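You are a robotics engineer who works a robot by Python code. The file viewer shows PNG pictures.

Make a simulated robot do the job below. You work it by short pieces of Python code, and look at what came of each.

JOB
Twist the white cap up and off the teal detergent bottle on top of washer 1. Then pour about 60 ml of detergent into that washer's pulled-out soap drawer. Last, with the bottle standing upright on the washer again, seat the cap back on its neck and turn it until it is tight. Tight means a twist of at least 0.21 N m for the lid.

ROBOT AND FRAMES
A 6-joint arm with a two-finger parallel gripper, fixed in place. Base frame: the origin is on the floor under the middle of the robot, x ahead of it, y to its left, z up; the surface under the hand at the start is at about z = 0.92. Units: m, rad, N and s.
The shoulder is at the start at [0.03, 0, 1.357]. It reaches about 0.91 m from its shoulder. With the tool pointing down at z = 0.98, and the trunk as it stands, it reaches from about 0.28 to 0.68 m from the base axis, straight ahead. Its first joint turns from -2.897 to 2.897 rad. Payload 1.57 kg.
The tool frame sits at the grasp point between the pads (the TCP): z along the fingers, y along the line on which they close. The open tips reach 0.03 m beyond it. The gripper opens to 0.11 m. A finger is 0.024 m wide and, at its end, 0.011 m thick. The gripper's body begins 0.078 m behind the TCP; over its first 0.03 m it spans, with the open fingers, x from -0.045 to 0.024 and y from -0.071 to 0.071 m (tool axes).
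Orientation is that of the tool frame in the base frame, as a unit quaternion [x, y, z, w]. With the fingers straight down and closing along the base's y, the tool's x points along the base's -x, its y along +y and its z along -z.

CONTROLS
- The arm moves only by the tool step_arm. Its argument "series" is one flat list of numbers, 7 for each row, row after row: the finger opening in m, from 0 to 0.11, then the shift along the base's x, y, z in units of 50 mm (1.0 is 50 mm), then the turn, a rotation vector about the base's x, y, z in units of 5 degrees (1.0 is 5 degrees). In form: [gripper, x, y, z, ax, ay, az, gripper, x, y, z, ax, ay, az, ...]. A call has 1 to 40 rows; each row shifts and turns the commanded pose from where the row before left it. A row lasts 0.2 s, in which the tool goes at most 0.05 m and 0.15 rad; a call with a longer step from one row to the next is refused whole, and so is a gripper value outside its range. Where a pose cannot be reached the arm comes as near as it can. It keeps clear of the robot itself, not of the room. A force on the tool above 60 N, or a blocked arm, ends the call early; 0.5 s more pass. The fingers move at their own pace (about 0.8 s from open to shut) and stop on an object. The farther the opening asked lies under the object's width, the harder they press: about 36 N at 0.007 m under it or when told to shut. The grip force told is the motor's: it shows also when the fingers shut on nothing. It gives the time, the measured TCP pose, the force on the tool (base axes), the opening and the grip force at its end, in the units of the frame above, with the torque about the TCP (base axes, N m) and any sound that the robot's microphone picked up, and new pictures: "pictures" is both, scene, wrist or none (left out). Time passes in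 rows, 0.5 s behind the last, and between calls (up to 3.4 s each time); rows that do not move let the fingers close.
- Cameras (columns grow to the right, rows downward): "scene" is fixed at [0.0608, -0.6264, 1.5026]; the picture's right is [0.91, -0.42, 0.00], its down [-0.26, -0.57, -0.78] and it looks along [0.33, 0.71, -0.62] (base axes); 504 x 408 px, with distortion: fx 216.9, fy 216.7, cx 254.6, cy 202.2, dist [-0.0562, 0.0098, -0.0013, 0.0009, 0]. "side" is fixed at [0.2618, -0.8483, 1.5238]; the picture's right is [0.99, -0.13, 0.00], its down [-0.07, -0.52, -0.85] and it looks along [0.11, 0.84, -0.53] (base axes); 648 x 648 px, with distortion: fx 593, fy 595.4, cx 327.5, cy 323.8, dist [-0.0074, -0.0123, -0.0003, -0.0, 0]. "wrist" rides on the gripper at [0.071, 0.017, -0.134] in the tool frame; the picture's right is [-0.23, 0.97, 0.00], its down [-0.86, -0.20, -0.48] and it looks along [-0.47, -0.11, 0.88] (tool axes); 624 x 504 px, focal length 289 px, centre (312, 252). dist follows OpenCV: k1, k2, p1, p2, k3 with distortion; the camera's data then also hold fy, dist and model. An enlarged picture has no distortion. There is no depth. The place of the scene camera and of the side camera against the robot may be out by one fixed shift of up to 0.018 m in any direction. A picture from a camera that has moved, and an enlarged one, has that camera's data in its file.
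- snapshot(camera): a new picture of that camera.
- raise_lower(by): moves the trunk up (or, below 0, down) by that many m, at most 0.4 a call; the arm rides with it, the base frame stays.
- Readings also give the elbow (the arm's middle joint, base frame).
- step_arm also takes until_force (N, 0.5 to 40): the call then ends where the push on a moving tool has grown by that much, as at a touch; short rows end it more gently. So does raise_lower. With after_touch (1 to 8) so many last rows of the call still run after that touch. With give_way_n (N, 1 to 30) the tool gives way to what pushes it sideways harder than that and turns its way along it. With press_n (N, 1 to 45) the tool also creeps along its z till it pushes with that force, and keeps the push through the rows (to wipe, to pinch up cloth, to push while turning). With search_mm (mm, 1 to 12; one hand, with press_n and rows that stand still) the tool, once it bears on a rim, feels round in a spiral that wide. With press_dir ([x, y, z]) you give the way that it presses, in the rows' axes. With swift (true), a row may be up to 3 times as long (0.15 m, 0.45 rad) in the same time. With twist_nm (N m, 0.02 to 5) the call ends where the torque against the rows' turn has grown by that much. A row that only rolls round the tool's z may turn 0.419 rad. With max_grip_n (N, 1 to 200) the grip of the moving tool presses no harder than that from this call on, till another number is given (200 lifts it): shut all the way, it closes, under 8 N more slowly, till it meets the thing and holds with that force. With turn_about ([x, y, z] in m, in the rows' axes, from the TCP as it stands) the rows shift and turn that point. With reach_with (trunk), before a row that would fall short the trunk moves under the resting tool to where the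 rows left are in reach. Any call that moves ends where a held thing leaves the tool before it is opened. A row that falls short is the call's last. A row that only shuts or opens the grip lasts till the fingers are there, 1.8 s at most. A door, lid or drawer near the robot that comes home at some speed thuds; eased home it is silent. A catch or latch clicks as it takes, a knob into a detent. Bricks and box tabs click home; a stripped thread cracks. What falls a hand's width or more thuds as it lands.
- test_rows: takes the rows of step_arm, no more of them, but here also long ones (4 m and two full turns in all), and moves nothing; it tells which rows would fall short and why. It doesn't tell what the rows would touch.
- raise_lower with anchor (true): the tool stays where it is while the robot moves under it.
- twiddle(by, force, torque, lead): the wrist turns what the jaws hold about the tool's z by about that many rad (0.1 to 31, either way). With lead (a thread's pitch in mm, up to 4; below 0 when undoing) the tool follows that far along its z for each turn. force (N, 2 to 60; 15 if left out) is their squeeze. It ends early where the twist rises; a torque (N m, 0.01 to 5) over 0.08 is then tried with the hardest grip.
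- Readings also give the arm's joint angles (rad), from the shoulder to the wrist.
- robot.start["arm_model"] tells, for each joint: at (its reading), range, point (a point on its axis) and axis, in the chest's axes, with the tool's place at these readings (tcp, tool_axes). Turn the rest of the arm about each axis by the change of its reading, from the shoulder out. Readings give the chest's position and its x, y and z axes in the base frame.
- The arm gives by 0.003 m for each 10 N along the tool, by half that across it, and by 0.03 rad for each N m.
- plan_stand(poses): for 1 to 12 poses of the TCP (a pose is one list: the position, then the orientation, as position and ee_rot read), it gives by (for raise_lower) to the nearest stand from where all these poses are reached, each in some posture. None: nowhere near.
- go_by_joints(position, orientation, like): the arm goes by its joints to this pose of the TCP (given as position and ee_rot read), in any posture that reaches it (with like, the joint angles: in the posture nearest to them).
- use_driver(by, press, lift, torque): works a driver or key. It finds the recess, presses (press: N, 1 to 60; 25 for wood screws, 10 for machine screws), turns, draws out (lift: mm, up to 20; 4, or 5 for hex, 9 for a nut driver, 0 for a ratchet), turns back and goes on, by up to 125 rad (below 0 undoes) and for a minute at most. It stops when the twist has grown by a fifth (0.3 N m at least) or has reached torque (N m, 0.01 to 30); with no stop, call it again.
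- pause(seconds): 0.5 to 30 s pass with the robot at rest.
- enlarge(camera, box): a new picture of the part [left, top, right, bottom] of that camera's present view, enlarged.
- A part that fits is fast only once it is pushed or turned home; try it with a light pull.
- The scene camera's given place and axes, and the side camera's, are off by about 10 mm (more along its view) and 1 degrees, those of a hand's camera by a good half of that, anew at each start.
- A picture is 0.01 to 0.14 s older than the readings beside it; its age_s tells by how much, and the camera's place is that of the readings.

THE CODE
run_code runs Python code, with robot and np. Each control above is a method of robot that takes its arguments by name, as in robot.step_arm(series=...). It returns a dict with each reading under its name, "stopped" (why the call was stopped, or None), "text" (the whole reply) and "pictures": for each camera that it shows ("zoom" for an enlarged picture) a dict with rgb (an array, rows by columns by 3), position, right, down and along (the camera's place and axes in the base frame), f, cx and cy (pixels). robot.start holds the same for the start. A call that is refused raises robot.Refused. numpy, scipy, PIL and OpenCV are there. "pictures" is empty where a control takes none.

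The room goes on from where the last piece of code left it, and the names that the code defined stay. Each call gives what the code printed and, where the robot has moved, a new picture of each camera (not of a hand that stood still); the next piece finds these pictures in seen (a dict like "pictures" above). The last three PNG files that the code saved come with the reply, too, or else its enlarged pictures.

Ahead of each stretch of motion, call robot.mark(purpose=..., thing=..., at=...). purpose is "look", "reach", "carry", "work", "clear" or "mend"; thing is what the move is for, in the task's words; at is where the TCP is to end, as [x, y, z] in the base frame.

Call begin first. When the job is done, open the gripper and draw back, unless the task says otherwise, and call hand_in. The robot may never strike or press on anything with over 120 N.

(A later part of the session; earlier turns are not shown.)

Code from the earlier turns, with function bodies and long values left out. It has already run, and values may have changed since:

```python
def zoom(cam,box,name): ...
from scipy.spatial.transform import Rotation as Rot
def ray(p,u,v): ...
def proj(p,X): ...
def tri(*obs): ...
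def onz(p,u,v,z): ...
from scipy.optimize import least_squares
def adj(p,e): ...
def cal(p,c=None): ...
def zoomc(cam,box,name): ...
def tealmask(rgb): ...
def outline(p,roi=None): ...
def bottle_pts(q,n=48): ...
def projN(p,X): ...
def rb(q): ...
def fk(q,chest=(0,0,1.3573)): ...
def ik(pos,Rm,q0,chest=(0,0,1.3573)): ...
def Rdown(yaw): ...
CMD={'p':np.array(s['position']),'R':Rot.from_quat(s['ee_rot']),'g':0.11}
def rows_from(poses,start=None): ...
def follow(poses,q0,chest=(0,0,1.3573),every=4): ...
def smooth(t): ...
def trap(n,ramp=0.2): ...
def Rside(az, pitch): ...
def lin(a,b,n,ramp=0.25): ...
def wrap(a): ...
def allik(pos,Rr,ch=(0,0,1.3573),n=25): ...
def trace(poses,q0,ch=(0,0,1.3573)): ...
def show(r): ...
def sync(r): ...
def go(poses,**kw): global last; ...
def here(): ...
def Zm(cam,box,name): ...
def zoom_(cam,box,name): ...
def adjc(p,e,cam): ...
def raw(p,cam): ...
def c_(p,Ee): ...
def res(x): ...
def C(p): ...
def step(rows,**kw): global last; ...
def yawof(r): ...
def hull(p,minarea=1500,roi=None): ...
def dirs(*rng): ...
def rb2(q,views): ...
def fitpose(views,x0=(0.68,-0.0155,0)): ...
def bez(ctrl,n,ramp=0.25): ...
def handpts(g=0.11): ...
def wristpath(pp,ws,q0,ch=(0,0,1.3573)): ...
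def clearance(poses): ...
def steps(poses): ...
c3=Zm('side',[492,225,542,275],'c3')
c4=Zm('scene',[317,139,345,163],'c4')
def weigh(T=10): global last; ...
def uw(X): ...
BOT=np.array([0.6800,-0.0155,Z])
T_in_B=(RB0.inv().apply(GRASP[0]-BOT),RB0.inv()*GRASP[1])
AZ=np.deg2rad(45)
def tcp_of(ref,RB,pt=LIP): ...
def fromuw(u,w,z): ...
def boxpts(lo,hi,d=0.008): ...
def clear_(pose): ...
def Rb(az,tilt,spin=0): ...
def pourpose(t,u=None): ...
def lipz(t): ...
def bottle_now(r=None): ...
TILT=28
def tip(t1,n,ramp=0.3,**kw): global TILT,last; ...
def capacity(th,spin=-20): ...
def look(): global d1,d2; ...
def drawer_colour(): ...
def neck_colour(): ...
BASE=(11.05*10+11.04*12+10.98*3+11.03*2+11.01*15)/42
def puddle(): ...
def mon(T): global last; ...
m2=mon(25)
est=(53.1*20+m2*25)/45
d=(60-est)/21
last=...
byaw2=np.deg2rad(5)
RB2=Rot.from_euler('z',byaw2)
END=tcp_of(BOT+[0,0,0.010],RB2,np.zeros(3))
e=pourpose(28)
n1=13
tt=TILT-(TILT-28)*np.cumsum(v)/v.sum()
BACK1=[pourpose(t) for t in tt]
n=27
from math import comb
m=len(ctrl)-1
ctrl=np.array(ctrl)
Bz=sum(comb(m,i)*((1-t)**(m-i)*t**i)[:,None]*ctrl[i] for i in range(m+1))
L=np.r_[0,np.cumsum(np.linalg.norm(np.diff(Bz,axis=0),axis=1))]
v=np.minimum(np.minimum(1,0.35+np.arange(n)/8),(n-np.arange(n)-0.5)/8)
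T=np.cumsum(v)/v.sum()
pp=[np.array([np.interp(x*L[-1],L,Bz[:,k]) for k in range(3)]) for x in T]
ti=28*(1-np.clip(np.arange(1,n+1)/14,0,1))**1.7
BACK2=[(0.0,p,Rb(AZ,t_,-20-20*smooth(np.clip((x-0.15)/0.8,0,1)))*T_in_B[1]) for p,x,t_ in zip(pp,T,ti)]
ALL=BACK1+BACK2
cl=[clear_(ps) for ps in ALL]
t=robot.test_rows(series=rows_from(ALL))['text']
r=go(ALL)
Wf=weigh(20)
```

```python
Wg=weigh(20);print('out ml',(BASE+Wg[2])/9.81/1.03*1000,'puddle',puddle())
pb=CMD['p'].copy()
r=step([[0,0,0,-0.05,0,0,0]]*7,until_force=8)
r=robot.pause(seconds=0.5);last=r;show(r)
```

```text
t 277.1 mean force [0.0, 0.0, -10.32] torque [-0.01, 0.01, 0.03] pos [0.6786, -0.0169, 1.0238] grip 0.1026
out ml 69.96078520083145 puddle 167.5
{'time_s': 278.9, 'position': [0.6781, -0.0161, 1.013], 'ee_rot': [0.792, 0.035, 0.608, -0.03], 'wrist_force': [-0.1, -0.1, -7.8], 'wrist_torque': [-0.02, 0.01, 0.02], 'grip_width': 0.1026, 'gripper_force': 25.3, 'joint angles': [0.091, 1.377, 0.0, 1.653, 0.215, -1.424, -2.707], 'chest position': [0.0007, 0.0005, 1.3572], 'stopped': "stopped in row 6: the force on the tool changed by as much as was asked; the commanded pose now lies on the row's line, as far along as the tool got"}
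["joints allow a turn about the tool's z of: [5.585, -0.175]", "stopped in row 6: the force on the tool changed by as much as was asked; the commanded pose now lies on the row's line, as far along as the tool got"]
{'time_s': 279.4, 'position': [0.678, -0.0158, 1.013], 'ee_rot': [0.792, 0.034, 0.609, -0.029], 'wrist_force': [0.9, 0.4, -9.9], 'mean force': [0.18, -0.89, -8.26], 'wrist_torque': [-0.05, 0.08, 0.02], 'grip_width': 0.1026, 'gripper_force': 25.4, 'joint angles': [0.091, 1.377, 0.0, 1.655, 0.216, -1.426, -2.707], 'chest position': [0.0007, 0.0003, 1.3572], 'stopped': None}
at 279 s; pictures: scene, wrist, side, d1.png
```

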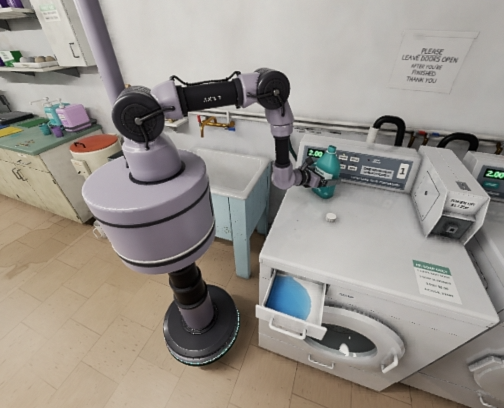

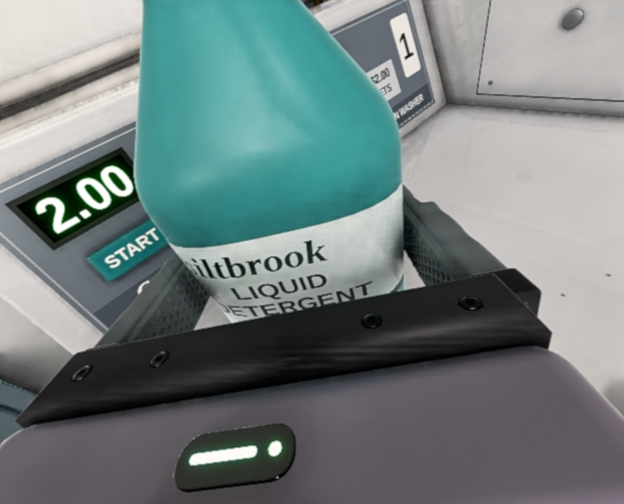

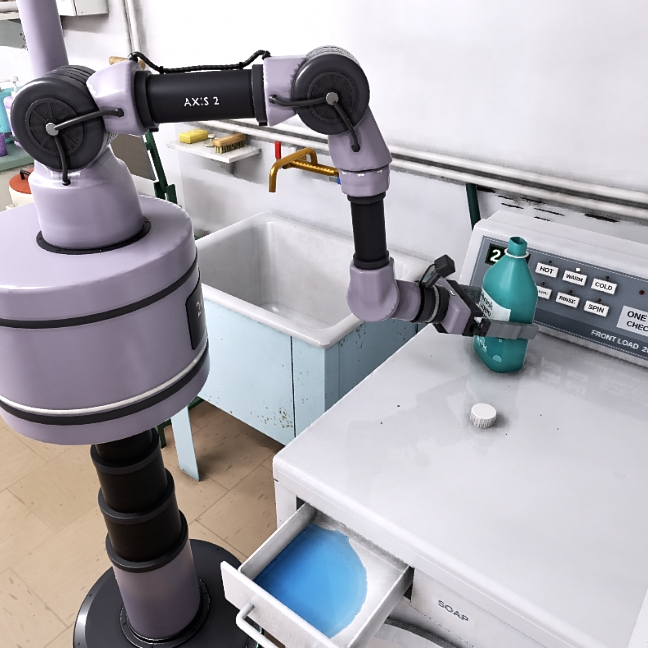

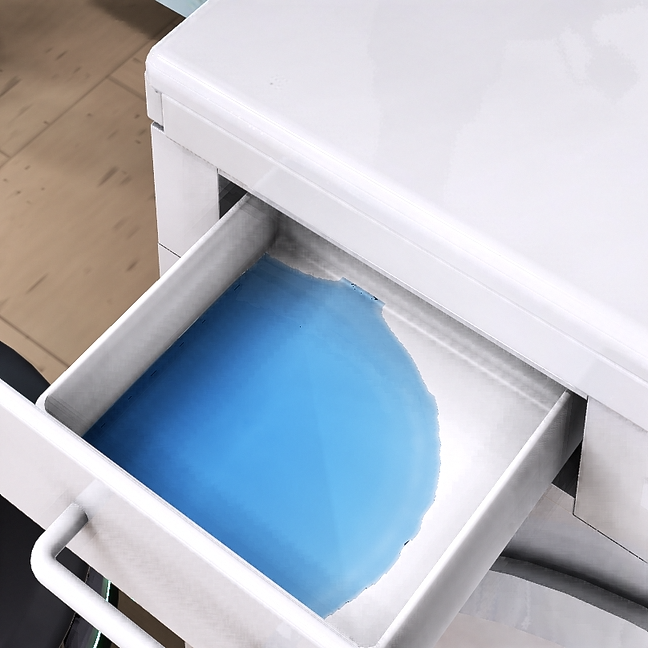

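```python
g1=Zm('side',[458,390,508,440],'g1')
r=step([[0,0,0,-0.028,0,0,0],[0.11,0,0,0,0,0,0]][:1])
robot.mark(purpose='clear',thing='teal detergent bottle',at=[float(x) for x in CMD['p']-0.10*CMD['R'].apply([0,0,1])])
r=step([[0.11,0,0,0,0,0,0]],max_grip_n=200)
pG,RGn=CMD['p'].copy(),CMD['R'];tz2=RGn.apply([0,0,1])
PRE2=pG-0.075*tz2
qP,_=ik(PRE2,RGn.as_matrix(),last['joint angles'])
GC=np.array([0.5946,-0.1745,0.9530]);yawg=np.deg2rad(126);RC=Rdown(yawg)
qC,_=ik(GC,RC.as_matrix(),[0.3,1.353,0,1.012,-0.241,0.906,-2.7]);print(qP,qC)
retreat=[(0.11,pG-d*tz2,RGn) for d in(0.003,0.012,0.026,0.042,0.059,0.075)]
best=None
for n in(20,21,22,23):
    ctrl=np.array([PRE2,PRE2-0.11*tz2,[0.52,-0.15,1.07],GC+[0,0,0.10],GC]);m=len(ctrl)-1;t=np.linspace(0,1,600)
    Bz=sum(comb(m,i)*((1-t)**(m-i)*t**i)[:,None]*ctrl[i] for i in range(m+1));L=np.r_[0,np.cumsum(np.linalg.norm(np.diff(Bz,axis=0),axis=1))]
    v=np.minimum(1,(n-np.arange(n)-0.5)/5);T=np.cumsum(v)/v.sum()
    pp=[np.array([np.interp(x*L[-1],L,Bz[:,k]) for k in range(3)]) for x in T]
    Tw=np.r_[trap(n-3,0.15),1,1,1]
    Rs,Q=wristpath(pp,[qP[4:]+(qC[4:]-qP[4:])*x for x in Tw],qP);mm=np.abs(Q[:,5]).min()
    ps=retreat+[(0.11-0.05*np.clip((x-0.3)/0.45,0,1),p,Rr) for p,Rr,x in zip(pp,Rs,T)];ps[-1]=(0.06,GC,RC)
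    a_=np.array(rows_from(ps)).reshape(-1,7);mt=np.deg2rad(5*np.linalg.norm(a_[:,4:],axis=1).max());print(n,mm,mt)
    if mt<0.148 and(best is None or mm>best[0]):best=(mm,ps)
TOCAP=best[1];clearance(TOCAP[4:])
print(robot.test_rows(series=rows_from(TOCAP))['text'])
```

```text
{'time_s': 280.1, 'position': [0.6782, -0.0161, 1.013], 'ee_rot': [0.792, 0.035, 0.609, -0.03], 'wrist_force': [-0.2, 1.2, -2.4], 'wrist_torque': [-0.04, 0.06, -0.07], 'grip_width': 0.1026, 'gripper_force': 25.1, 'joint angles': [0.093, 1.379, 0.0, 1.649, 0.213, -1.422, -2.707], 'chest position': [-0.0003, 0.0002, 1.357], 'stopped': None}
["joints allow a turn about the tool's z of: [5.585, -0.175]"]
{'time_s': 281.8, 'position': [0.6784, -0.0159, 1.0133], 'ee_rot': [0.791, 0.035, 0.61, -0.029], 'wrist_force': [0.7, 0.2, 0.1], 'mean force': [-0.05, -0.14, -2.75], 'wrist_torque': [0.01, -0.02, 0.03], 'grip_width': 0.1098, 'gripper_force': 0.1, 'joint angles': [0.091, 1.379, 0.0, 1.649, 0.216, -1.422, -2.709], 'chest position': [-0.0004, -0.0001, 1.357], 'stopped': None}
["joints allow a turn about the tool's z of: [5.585, -0.175]"]
[ 0.1282  1.303   0.      1.9398  0.3002 -1.6948 -2.6452] [ 0.2998  1.3515  0.      1.0136 -0.2385  0.9051 -2.7373]
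20 0.052484855004444775 0.13437195542213642
21 0.05574831701207139 0.1231026255439067
22 0.007398569700445057 0.11676989499051542
23 0.06393945385857425 0.11234548235731148
0 0.11 [ 0.6216 -0.0211  1.0283] minz 1.004 dB 0.061
1 0.11 [ 0.6062 -0.0225  1.0324] minz 1.008 dB 0.069
2 0.11 [ 0.5931 -0.0245  1.0359] minz 1.014 dB 0.076
3 0.11 [ 0.5804 -0.0281  1.0395] minz 1.015 dB 0.083
4 0.11 [ 0.5685 -0.0335  1.0432] minz 1.014 dB 0.088
5 0.11 [ 0.5577 -0.0411  1.0468] minz 1.014 dB 0.092
6 0.11 [ 0.5488 -0.0508  1.0502] minz 1.014 dB 0.095
7 0.11 [ 0.5422 -0.0624  1.053 ] minz 1.014 dB 0.097
8 0.105 [ 0.5383 -0.0754  1.055 ] minz 1.015 dB 0.097
9 0.1 [ 0.5372 -0.0889  1.0561] minz 1.015 dB 0.099
10 0.095 [ 0.5385 -0.1025  1.056 ] minz 1.015 dB 0.102
11 0.089 [ 0.542  -0.1156  1.0545] minz 1.014 dB 0.107
12 0.084 [ 0.5472 -0.1279  1.0517] minz 1.011 dB 0.113
13 0.078 [ 0.5537 -0.139   1.0472] minz 1.007 dB 0.121
14 0.073 [ 0.561  -0.1487  1.041 ] minz 1.002 dB 0.121
15 0.067 [ 0.5686 -0.1568  1.033 ] minz 0.995 dB 0.12
16 0.062 [ 0.5758 -0.1631  1.0233] minz 0.987 dB 0.12
17 0.06 [ 0.5821 -0.1678  1.0121] minz 0.978 dB 0.111
18 0.06 [ 0.5872 -0.171   0.9998] minz 0.967 dB 0.104
19 0.06 [ 0.591  -0.1729  0.9868] minz 0.955 dB 0.1
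20 0.06 [ 0.5932 -0.1739  0.9748] minz 0.944 dB 0.098
21 0.06 [ 0.5942 -0.1743  0.9653] minz 0.935 dB 0.098
22 0.06 [ 0.5945 -0.1745  0.9585] minz 0.928 dB 0.098
23 0.06 [ 0.5946 -0.1745  0.9544] minz 0.924 dB 0.097
24 0.06 [ 0.5946 -0.1745  0.953 ] minz 0.923 dB 0.097
every row is in reach
at 282 s; pictures: scene, wrist, side, g1.png
```

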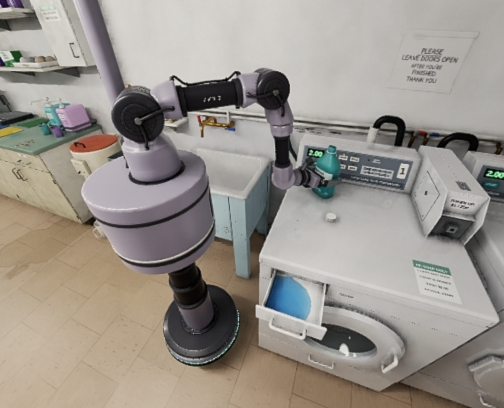

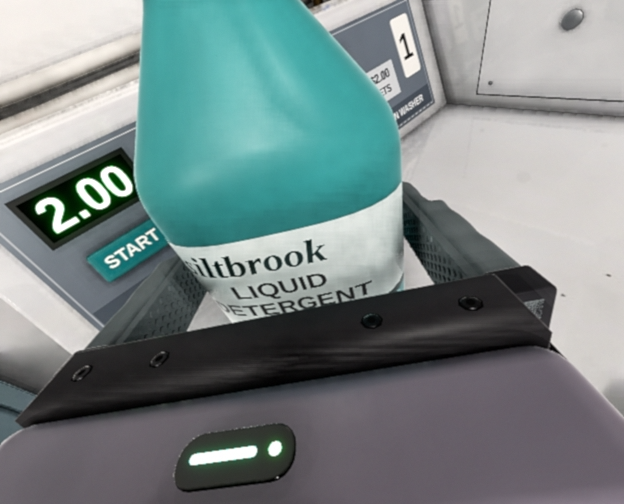

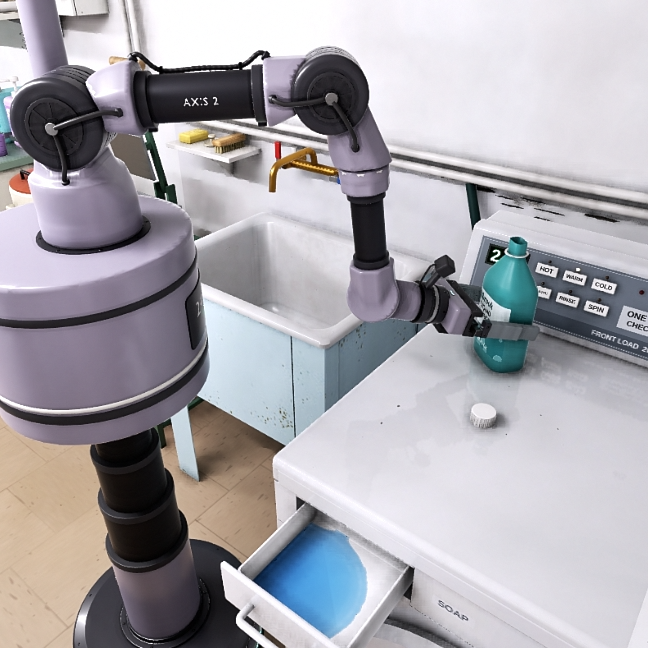

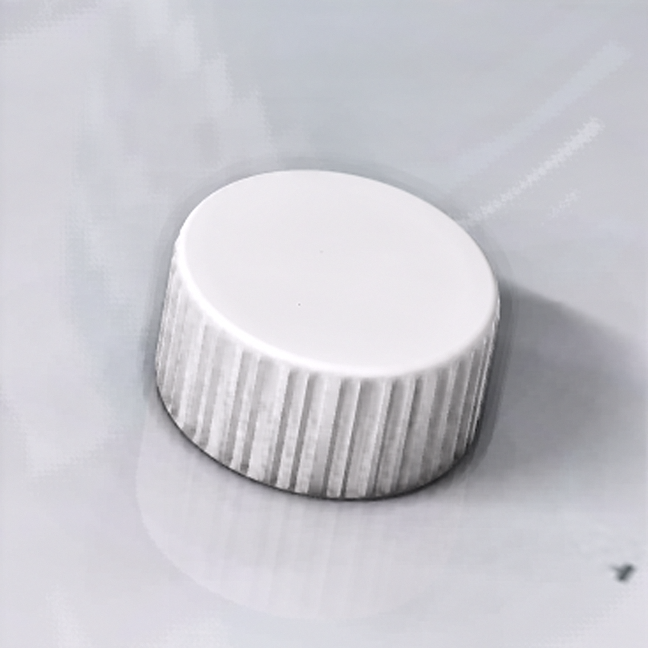

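```python
print('cap top seen',onz(C(g1),337,272,0.9408))
ps=[(g,p+np.array([0,0,0.001])*(i>=len(TOCAP)-5),Rr) for i,(g,p,Rr) in enumerate(TOCAP)]
robot.mark(purpose='reach',thing='white cap',at=[float(x) for x in ps[-1][1]])
r=go(ps)
g2=Zm('wrist',[240,160,370,290],'g2')
g3=Zm('side',[440,370,530,460],'g3')
```

```text
cap top seen [ 0.5922 -0.1767  0.9408]
{'time_s': 288.3, 'position': [0.5939, -0.1736, 0.9522], 'ee_rot': [0.89, -0.456, 0.0, 0.001], 'wrist_force': [0.4, 0.2, 0.0], 'wrist_torque': [-0.04, -0.03, 0.02], 'grip_width': 0.0602, 'gripper_force': 0.1, 'joint angles': [0.298, 1.351, 0.0, 1.019, -0.241, 0.901, -2.728], 'chest position': [-0.0003, -0.0001, 1.357], 'stopped': None}
["joints allow a turn about the tool's z of: [5.76, -0.175]"]
at 288 s; pictures: scene, wrist, side, g2.png, g3.png
```

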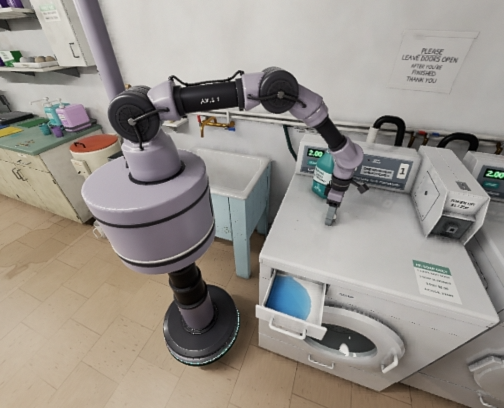

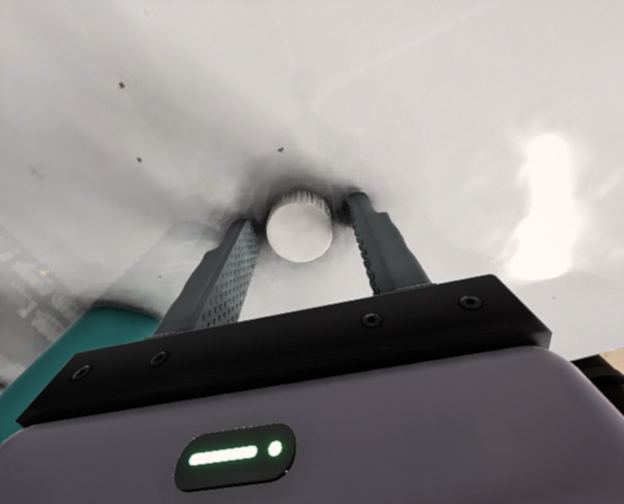

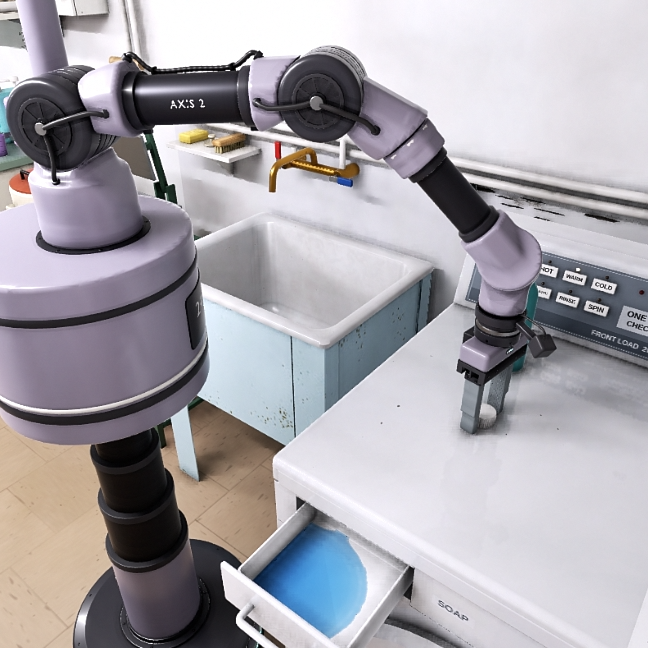

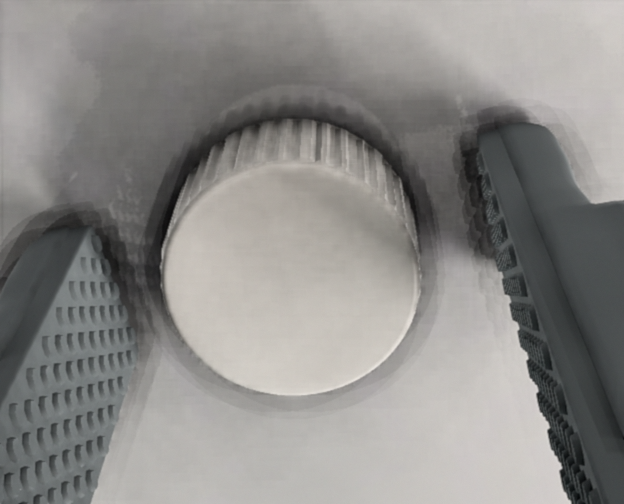

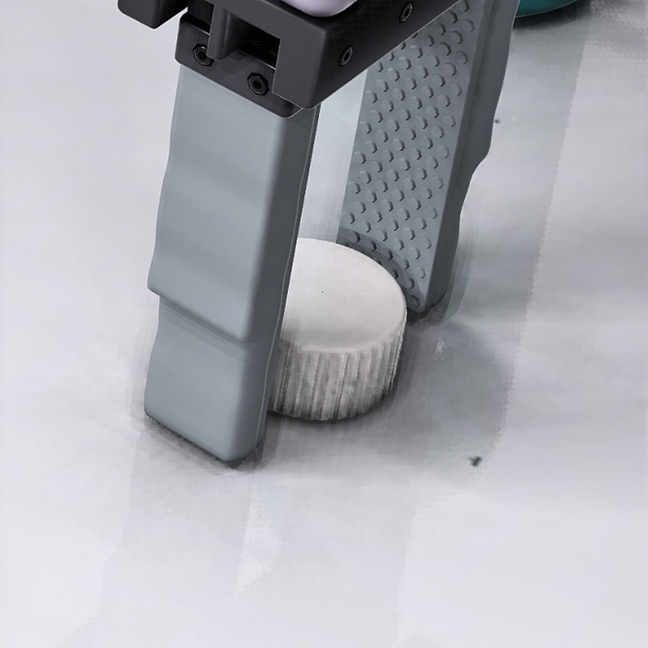

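```python
r=go([(0.0,CMD['p'],CMD['R'])])
p0=CMD['p'].copy();y0=yawg;yaws=np.deg2rad(135)
HOV=np.array([0.6797,-0.0147,1.189])
pp,T=bez([p0,p0+[0,0,0.14],p0+[0,0,0.31],HOV+[0,0,0.07],HOV],17,0.28)
poses=[(0,p,Rdown(y0+(yaws-y0)*t)) for p,t in zip(pp,T)]
for g,p,_ in poses[5:]:print(p,round(np.linalg.norm(p[:2]-BOT[:2]),3))
trace(poses,last['joint angles']);steps(poses)
t=robot.test_rows(series=rows_from(poses))['text'];print(t);assert 'every row' in t
robot.mark(purpose='carry',thing='white cap',at=[0.6797,-0.0147,1.167])
r=go(poses)
h1_=Zm('side',[488,205,552,269],'h1')
h2_=Zm('scene',[315,130,349,162],'h2')
h3_=Zm('wrist',[240,140,370,290],'h3')
```

```text
{'time_s': 289.4, 'position': [0.594, -0.1737, 0.9525], 'ee_rot': [0.89, -0.456, -0.004, 0.002], 'wrist_force': [0.3, 0.6, 0.0], 'mean force': [-0.06, 0.07, -0.11], 'wrist_torque': [0.03, -0.04, 0.0], 'grip_width': 0.0361, 'gripper_force': 35.3, 'joint angles': [0.298, 1.356, 0.0, 1.005, -0.246, 0.92, -2.735], 'chest position': [-0.0004, -0.0001, 1.357], 'stopped': None}
["joints allow a turn about the tool's z of: [5.76, -0.175]"]
[ 0.5974 -0.1692  1.0749] 0.174
[ 0.6004 -0.1637  1.1078] 0.168
[ 0.605  -0.155   1.1397] 0.158
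[ 0.6118 -0.1422  1.1698] 0.144
[ 0.6213 -0.1244  1.1964] 0.124
[ 0.6336 -0.1012  1.2169] 0.097
[ 0.6483 -0.0736  1.228 ] 0.066
[ 0.6631 -0.0459  1.2271] 0.035
[ 0.6734 -0.0266  1.2164] 0.013
[ 0.6784 -0.0172  1.2027] 0.002
[ 0.6796 -0.0149  1.1925] 0.001
[ 0.6797 -0.0147  1.189 ] 0.001
   end [ 0.02  1.18  0.    0.57 -0.5   1.67 -2.88] err 0.0 maxstep 0.13 lim margin [2.56 0.7  0.52 2.35 1.16 0.1 ] min|j6| 0.91
max shift 0.03342010257986552 max turn 0.012820628456007835 n 17
every row is in reach
{'time_s': 293.2, 'position': [0.6788, -0.0137, 1.1884], 'ee_rot': [0.922, -0.388, -0.001, 0.0], 'wrist_force': [0.3, 0.8, -0.3], 'wrist_torque': [0.02, 0.01, -0.04], 'grip_width': 0.0361, 'gripper_force': 36.3, 'joint angles': [0.023, 1.183, 0.0, 0.567, -0.503, 1.669, -2.875], 'chest position': [-0.0005, -0.0001, 1.357], 'stopped': None}
["joints allow a turn about the tool's z of: [5.76, 0.0]"]
at 293 s; pictures: scene, wrist, side, h1.png, h2.png, h3.png
```

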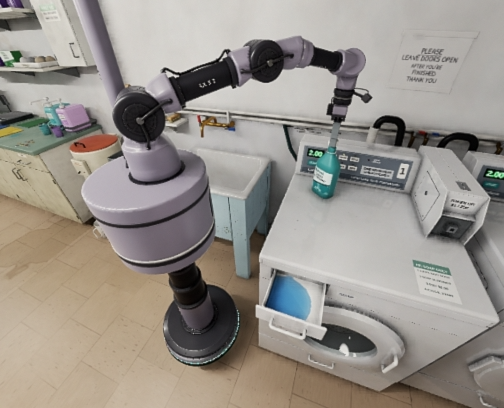

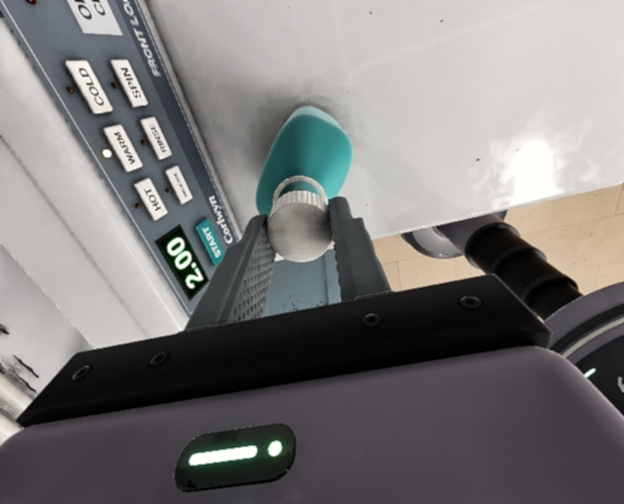

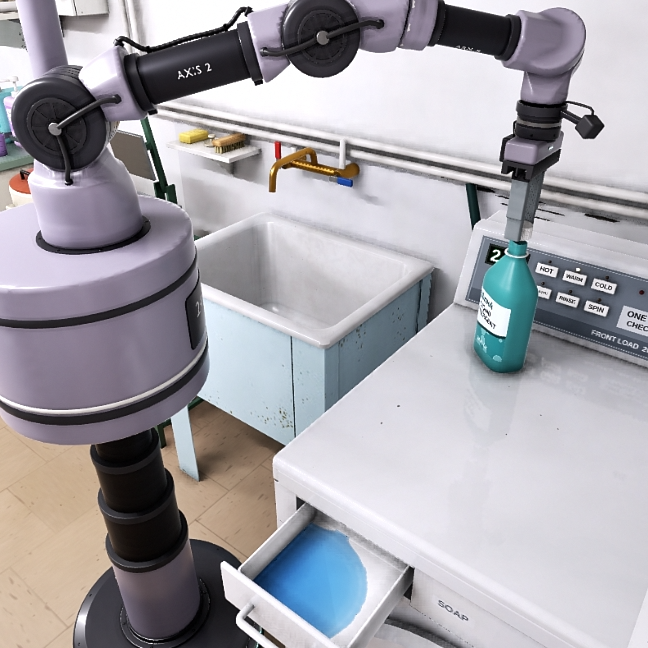

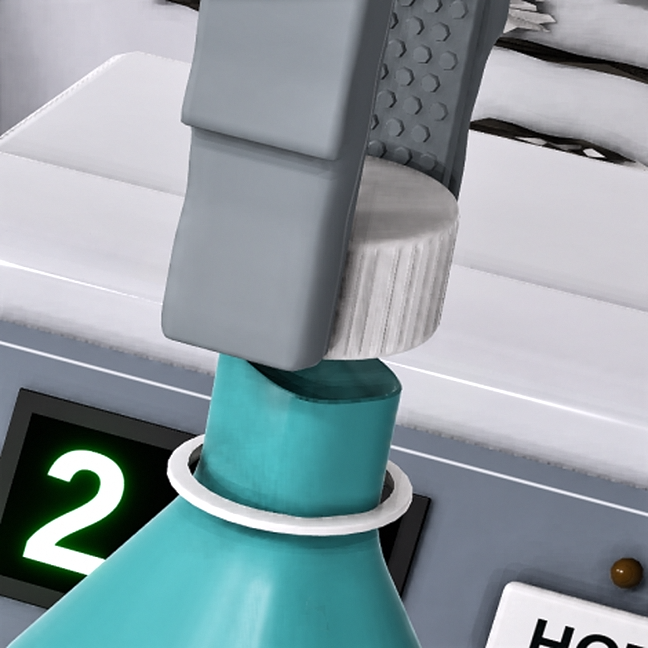

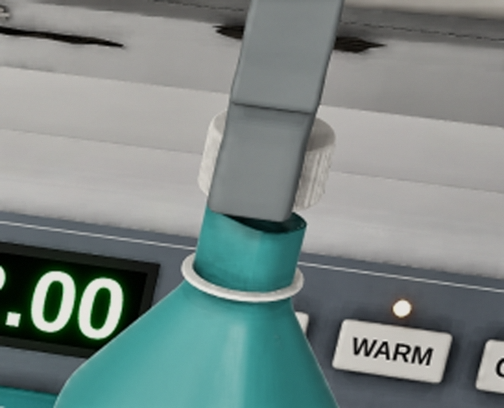

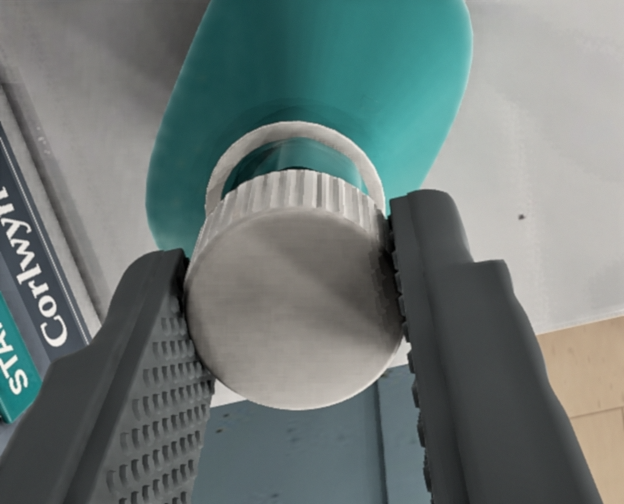

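```python
def circ(p,uvs,z,r=None):
    X=np.array([onz(p,u,v,z)[:2] for u,v in uvs])
    f=lambda x:np.linalg.norm(X-x[:2],axis=1)-(r or x[2])
    so=least_squares(f,np.r_[X.mean(0)*0+[0.68,-0.015],0.019]);return so.x
print('collar before',tri((C(c3),316,362),(C(c4),257,213)))
col=tri((C(h1_),290,484),(C(h2_),242,273));print('collar now',col)
zt=last['position'][2]-0.0119
print('cap wrist',circ(C(h3_),[(185,305),(403,305),(295,410),(294,206),(218,380),(372,380)],zt-0.0005))
print('collar wrist',circ(C(h3_),[(206,205),(294,121),(384,200),(230,147),(360,148)],col[0][2],0.0195),circ(C(h3_),[(206,205),(294,121),(384,200),(230,147),(360,148)],col[0][2]))
# cap edges in the fixed views against the line of the neck's axis
for p,(u,v) in((C(h1_),(459,213)),(C(h2_),(335,140)),(C(h2_),(207,128))):
    o,d=ray(p,u,v);n=np.array([d[1],-d[0]])/np.linalg.norm(d[:2]);print('edge offset',(o[:2]-col[0][:2])@n,n)
for p,(u,v) in((C(h1_),(413,497)),(C(h1_),(167,468)),(C(h2_),(303,278)),(C(h2_),(181,267))):
    o,d=ray(p,u,v);n=np.array([d[1],-d[0]])/np.linalg.norm(d[:2]);print('collar edge',(o[:2]-col[0][:2])@n)
```

```text
collar before (array([ 0.6802, -0.0162,  1.1268]), [0.0, 0.0])
collar now (array([ 0.6816, -0.0144,  1.1264]), [0.0004, 0.0004])
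cap wrist [ 0.6798 -0.0164  0.0187]
collar wrist [ 0.6809 -0.0156  0.019 ] [ 0.6812 -0.0162  0.019 ]
edge offset 0.017691472229683532 [ 0.8833 -0.4689]
edge offset 0.018098357498282824 [ 0.6818 -0.7316]
edge offset -0.020154558681068677 [ 0.7132 -0.7009]
collar edge 0.018905716879148982
collar edge -0.01926031058803927
collar edge 0.018627213323024774
collar edge -0.019018486181688606
at 293 s; pictures: none, as the robot has not moved
```

```python
rows=[[0,0.008,0.003,-0.07,0,0,0]]*2+[[0,0,0,-0.07,0,0,0]]*6
r=step(rows,until_force=5)
h1_=Zm('side',[488,220,548,280],'h1')
h2_=Zm('scene',[315,134,349,166],'h2')
h3_=Zm('wrist',[240,140,370,290],'h3')
```

```text
{'time_s': 294.7, 'position': [0.6798, -0.0158, 1.179], 'ee_rot': [0.922, -0.388, -0.002, -0.002], 'wrist_force': [-0.1, -0.2, 0.2], 'wrist_torque': [0.01, 0.01, -0.02], 'grip_width': 0.0361, 'gripper_force': 35.3, 'joint angles': [0.024, 1.194, 0.0, 0.578, -0.487, 1.641, -2.862], 'chest position': [0.0, -0.0, 1.357], 'stopped': "stopped in row 5: the force on the tool changed by as much as was asked; the commanded pose now lies on the row's line, as far along as the tool got"}
["joints allow a turn about the tool's z of: [5.76, 0.0]", "stopped in row 5: the force on the tool changed by as much as was asked; the commanded pose now lies on the row's line, as far along as the tool got"]
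at 295 s; pictures: scene, wrist, side, h1.png, h2.png, h3.png
```

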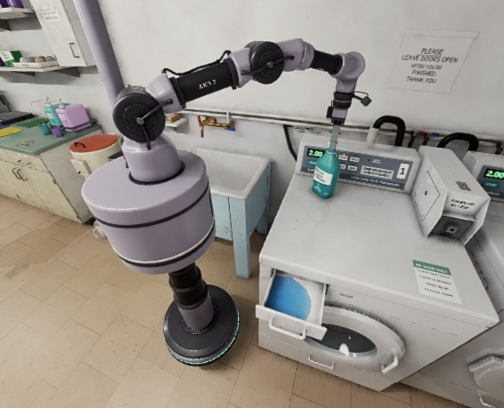

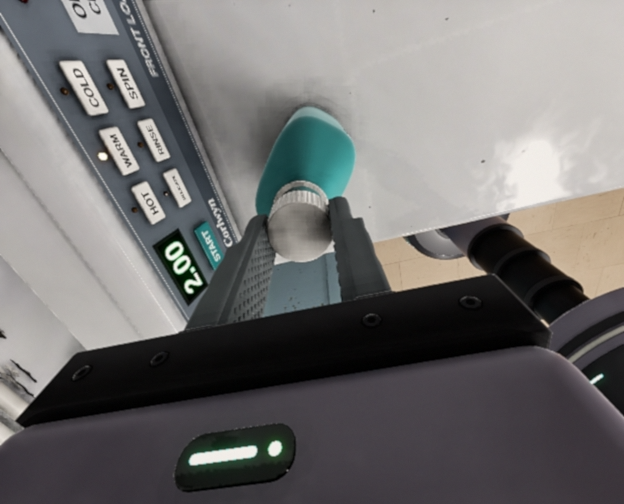

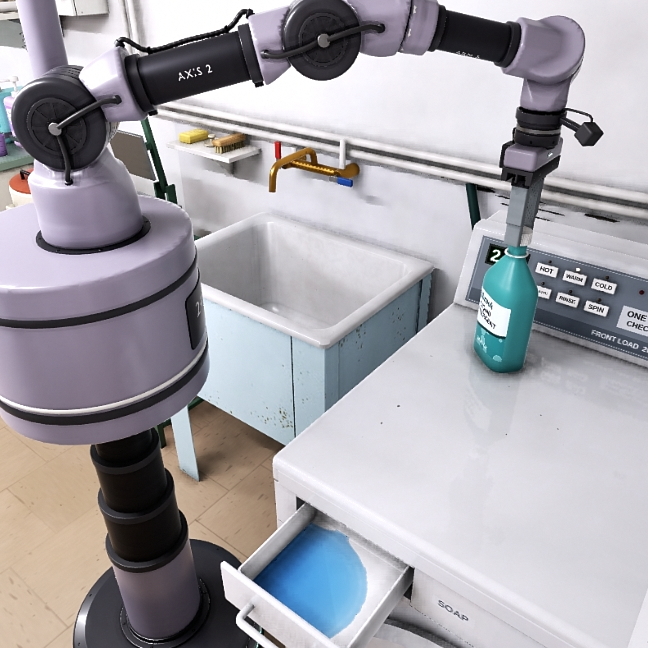

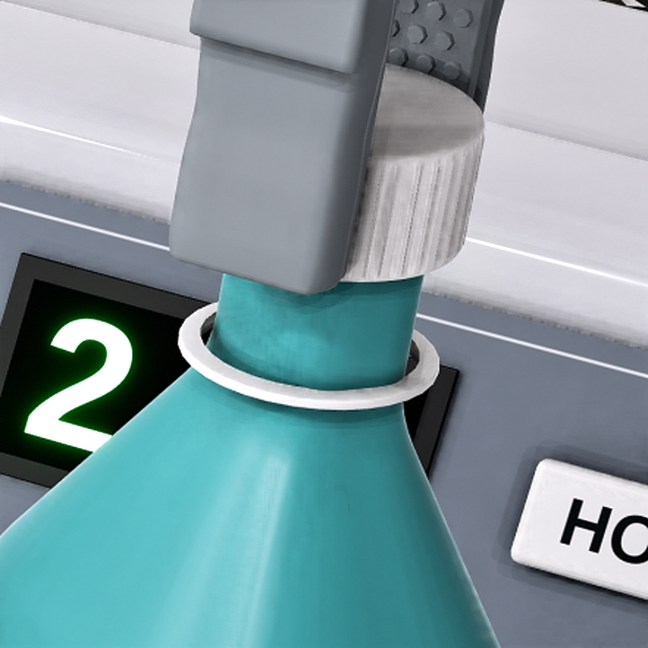

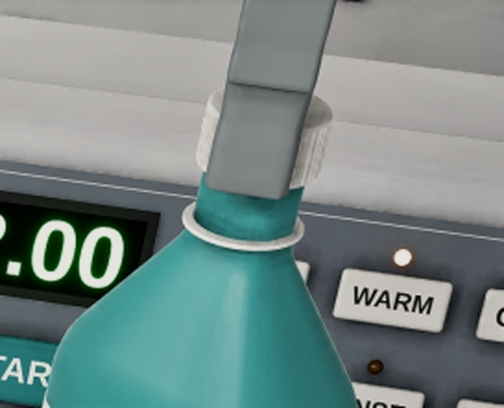

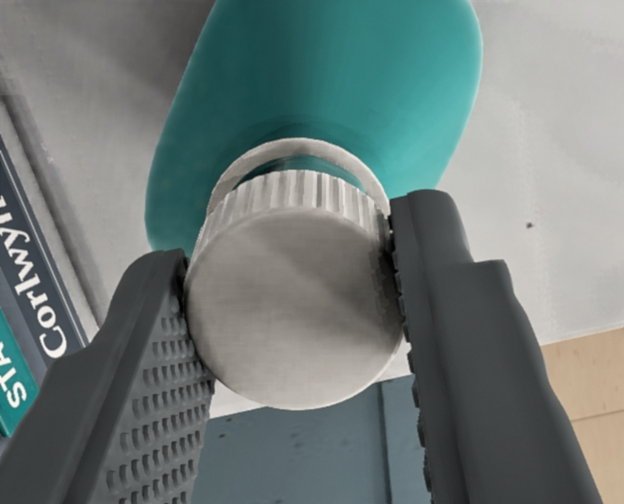

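```python
zt=last['position'][2]-0.0119
capc=circ(C(h3_),[(185,305),(403,305),(295,410),(294,206),(218,380),(372,380)],zt-0.0005)
def collar_pts(p,box):
    a=p['rgb'].astype(int);m=tealmask(p['rgb']);out=[]
    for u in range(*box):
        col_=np.nonzero(m[60:260,u]==0)[0]
        if len(col_):out.append((u,60+col_[0]-0.5))
    return out
cp=collar_pts(h3_,(222,380,8));print(cp[::3])
colc=circ(C(h3_),cp,1.1266,0.019)
print('cap',capc,'collar',colc,'offset',colc[:2]-capc[:2])
col=tri((C(h1_),309,354),(C(h2_),243.5,223));print(col)
for p,(u,v) in((C(h1_),(484,130)),(C(h2_),(333,118)),(C(h2_),(205,106))):
    o,d=ray(p,u,v);n=np.array([d[1],-d[0]])/np.linalg.norm(d[:2]);print('edge offset',(o[:2]-col[0][:2])@n,n)
```

```text
[(222, np.float64(172.5)), (246, np.float64(150.5)), (270, np.float64(139.5)), (294, np.float64(136.5)), (318, np.float64(138.5)), (342, np.float64(147.5)), (366, np.float64(165.5))]
cap [ 0.6805 -0.0163  0.0186] collar [ 0.6809 -0.016   0.019 ] offset [0.0004 0.0004]
(array([ 0.6809, -0.0156,  1.127 ]), [0.0002, 0.0002])
edge offset 0.018662456299548654 [ 0.8828 -0.4697]
edge offset 0.01905153207475305 [ 0.6807 -0.7326]
edge offset -0.019374782546584847 [ 0.7124 -0.7018]
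at 295 s; pictures: none, as the robot has not moved
```

```python
rows=[[0,0.008,0.010,-0.02,0,0,0]]+[[0,0,0,-0.05,0,0,0]]*6
r=step(rows,until_force=7)
h1_=Zm('side',[488,220,548,280],'h1')
h3_=Zm('wrist',[240,140,370,290],'h3')
```

```text
{'time_s': 297.0, 'position': [0.678, -0.0138, 1.1664], 'ee_rot': [0.922, -0.388, -0.001, -0.001], 'wrist_force': [0.1, 0.3, -0.8], 'wrist_torque': [-0.09, 0.03, -0.06], 'grip_width': 0.0361, 'gripper_force': 36.3, 'joint angles': [0.023, 1.203, 0.0, 0.6, -0.473, 1.599, -2.843], 'chest position': [-0.0004, -0.0, 1.3569], 'stopped': "stopped in row 7: the force on the tool changed by as much as was asked; the commanded pose now lies on the row's line, as far along as the tool got"}
["joints allow a turn about the tool's z of: [5.76, -0.175]", "stopped in row 7: the force on the tool changed by as much as was asked; the commanded pose now lies on the row's line, as far along as the tool got"]
at 297 s; pictures: scene, wrist, side, h1.png, h3.png
```

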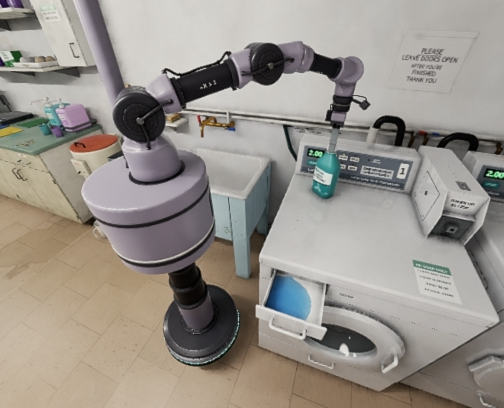

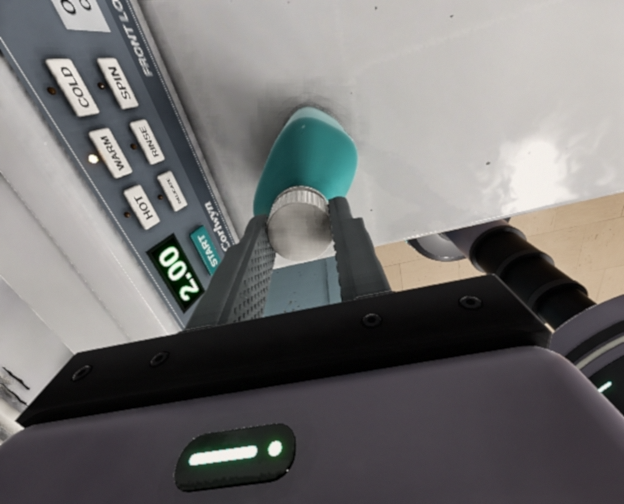

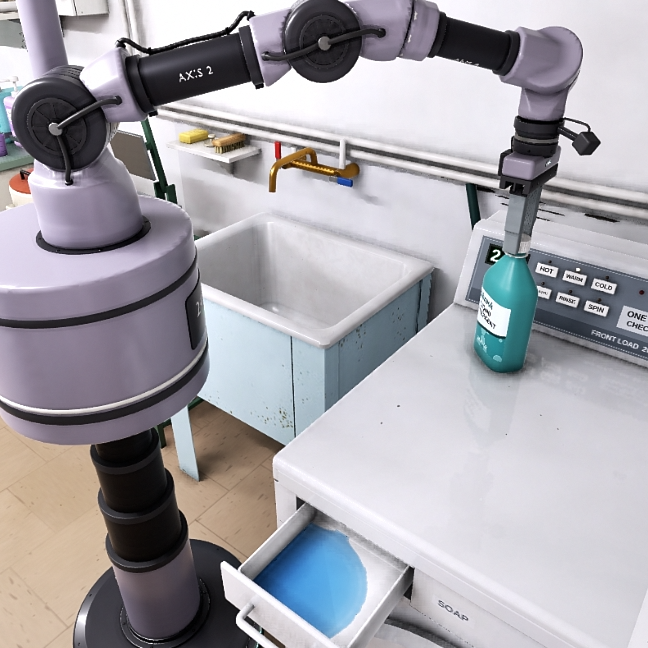

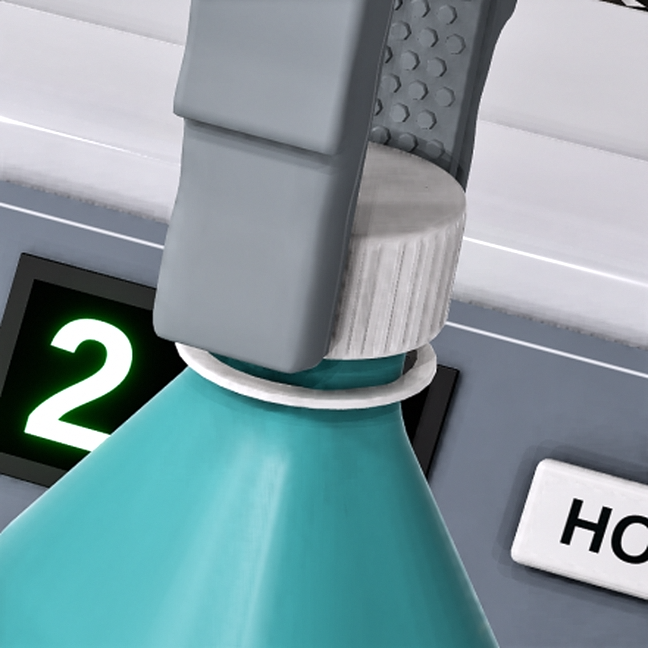

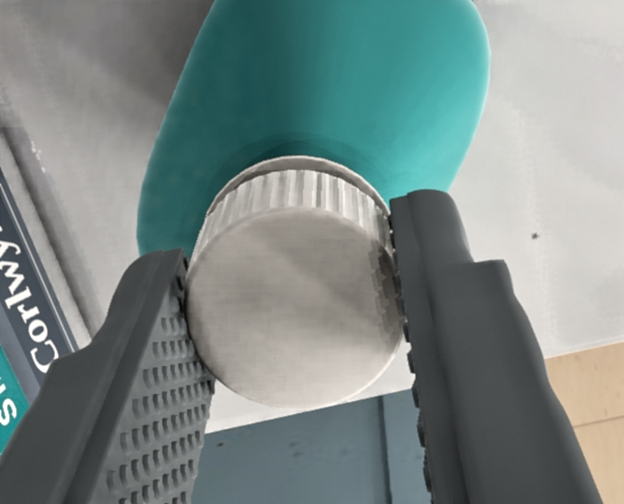

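```python
robot.mark(purpose='work',thing='white cap',at=[0.679,-0.0142,1.164])
tot=215;T=trap(20,0.2);d=np.diff(np.r_[0,T])*tot/5
rows=[[0,0,0,0,0,0,0]]*2+[[0,0,0,0,0,0,-a] for a in d]
r=step(rows,press_n=10,twist_nm=0.15)
print(yawof(r))
b3=Zm('side',[430,225,590,385],'b3')
b4=Zm('wrist',[220,100,410,290],'b4')
b5=Zm('side',[488,220,548,280],'b5')
fitpose([(C(b3),hull(b3),dirs((-45,45),(140,230))),(C(b4),hull(b4),dirs((-30,35),(150,230)))],(0.68,-0.0155,0.1))
```

```text
{'time_s': 301.8, 'position': [0.6792, -0.015, 1.1641], 'ee_rot': [0.645, 0.764, -0.001, 0.004], 'wrist_force': [2.7, -3.3, 8.2], 'wrist_torque': [-0.13, -0.06, 0.0], 'grip_width': 0.0364, 'gripper_force': 35.8, 'joint angles': [0.019, 1.196, 0.0, 0.621, -0.475, 1.576, 0.922], 'chest position': [-0.0001, 0.0004, 1.3571], 'stopped': None}
["joints allow a turn about the tool's z of: [2.094, -3.84]"]
-80.34561744974484
bottle [ 0.6791 -0.0131] yaw 3.2 cost 48.3
at 302 s; pictures: scene, wrist, side, b3.png, b4.png, b5.png
```

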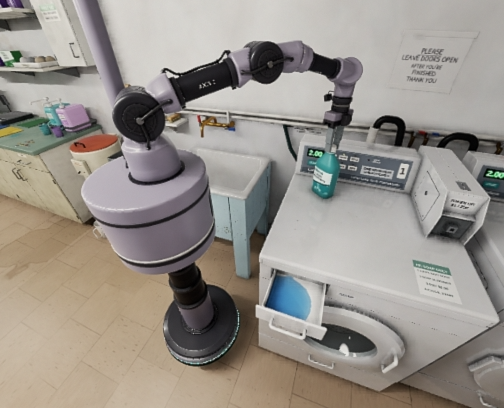

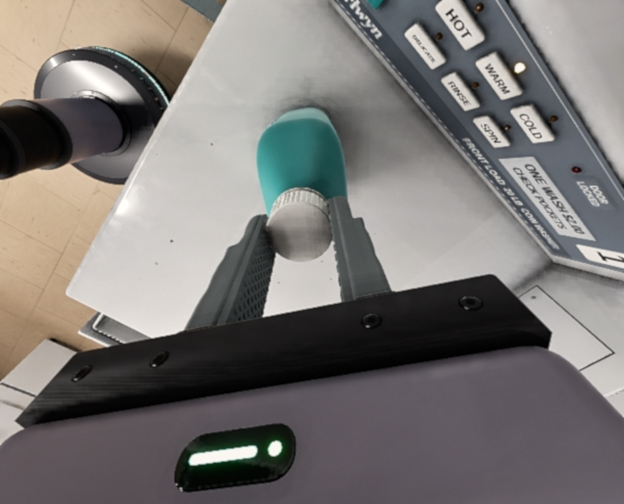

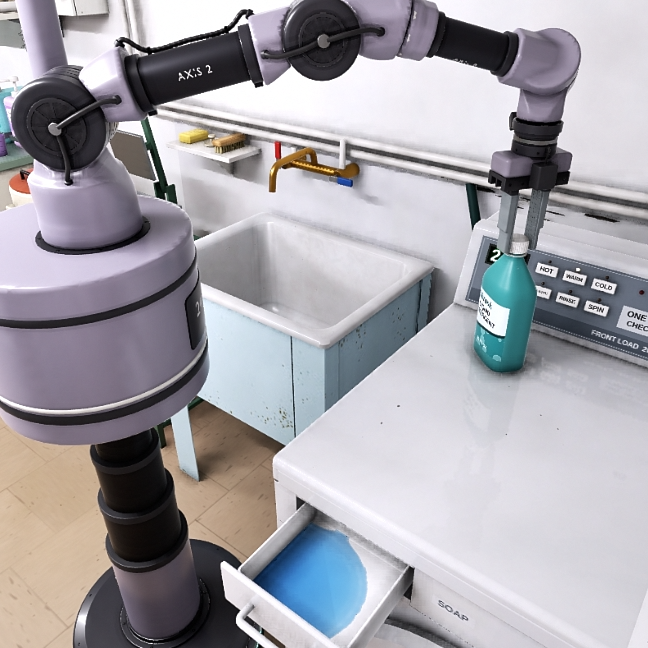

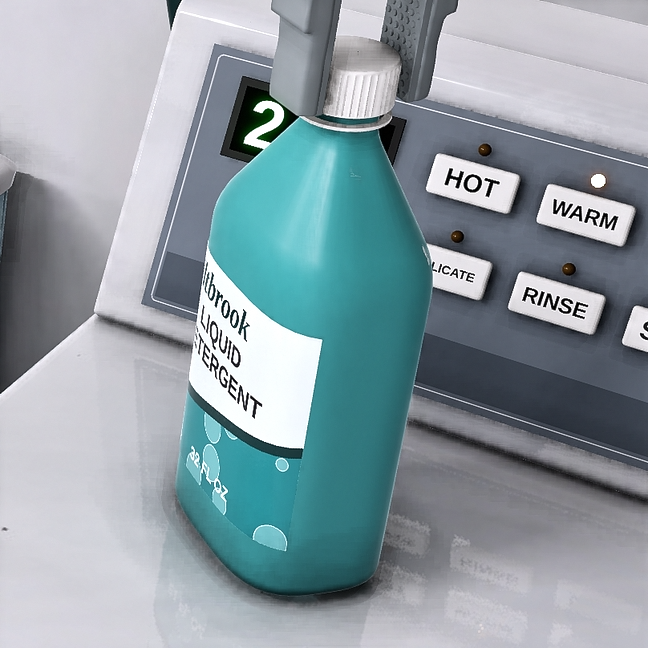

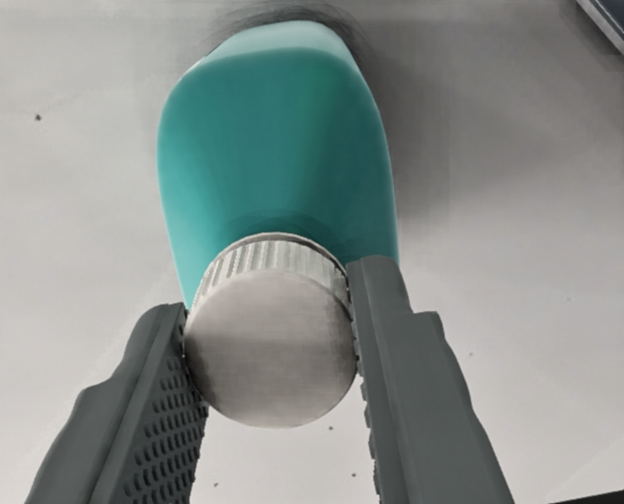

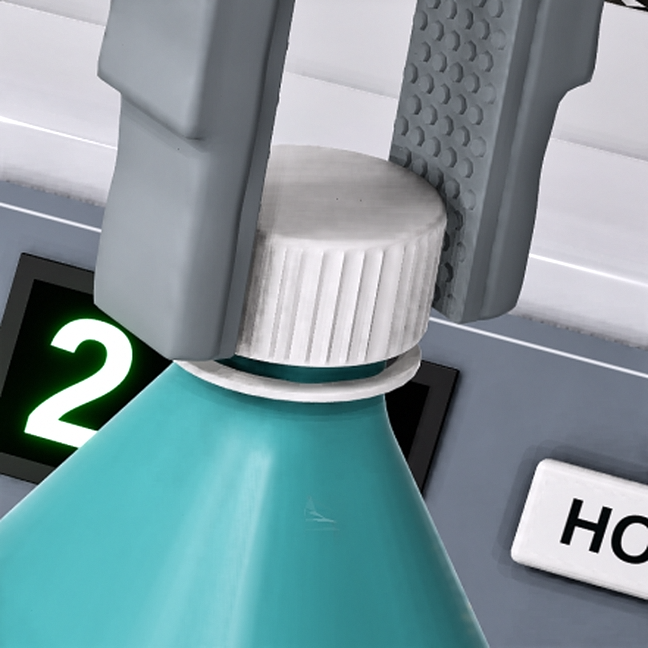

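```python
rows=[[0,0.016,-0.017,0,0,0,0]]*2+[[0,0,0,0,0,0,0]]*2+[[0,0,0,0,0,0,-0.7]]*31
r=step(rows,press_n=38,twist_nm=0.3)
print(yawof(r))
b3=Zm('side',[430,225,590,385],'b3')
b4=Zm('wrist',[220,100,410,290],'b4')
b5=Zm('side',[488,220,548,280],'b5')
fitpose([(C(b3),hull(b3),dirs((-45,45),(140,230))),(C(b4),hull(b4),dirs((-30,35),(150,230)))],(0.68,-0.0155,0.1))
```

```text
{'time_s': 306.7, 'position': [0.6806, -0.0175, 1.1625], 'ee_rot': [0.905, 0.426, 0.003, 0.004], 'wrist_force': [-0.9, 0.5, 3.1], 'wrist_torque': [0.01, 0.03, -0.01], 'grip_width': 0.0364, 'gripper_force': 35.7, 'joint angles': [0.023, 1.215, 0.0, 0.59, -0.476, 1.59, 1.766], 'chest position': [-0.0016, -0.0011, 1.3567], 'stopped': 'stopped in row 19: the torque grew by the amount asked; the commanded pose is now the measured one'}
["joints allow a turn about the tool's z of: [1.222, -4.712]", 'stopped in row 19: the torque grew by the amount asked; the commanded pose is now the measured one']
-129.58499071470746
bottle [ 0.6802 -0.0149] yaw 4.3 cost 12.6
at 308 s; pictures: scene, wrist, side, b3.png, b4.png, b5.png
```

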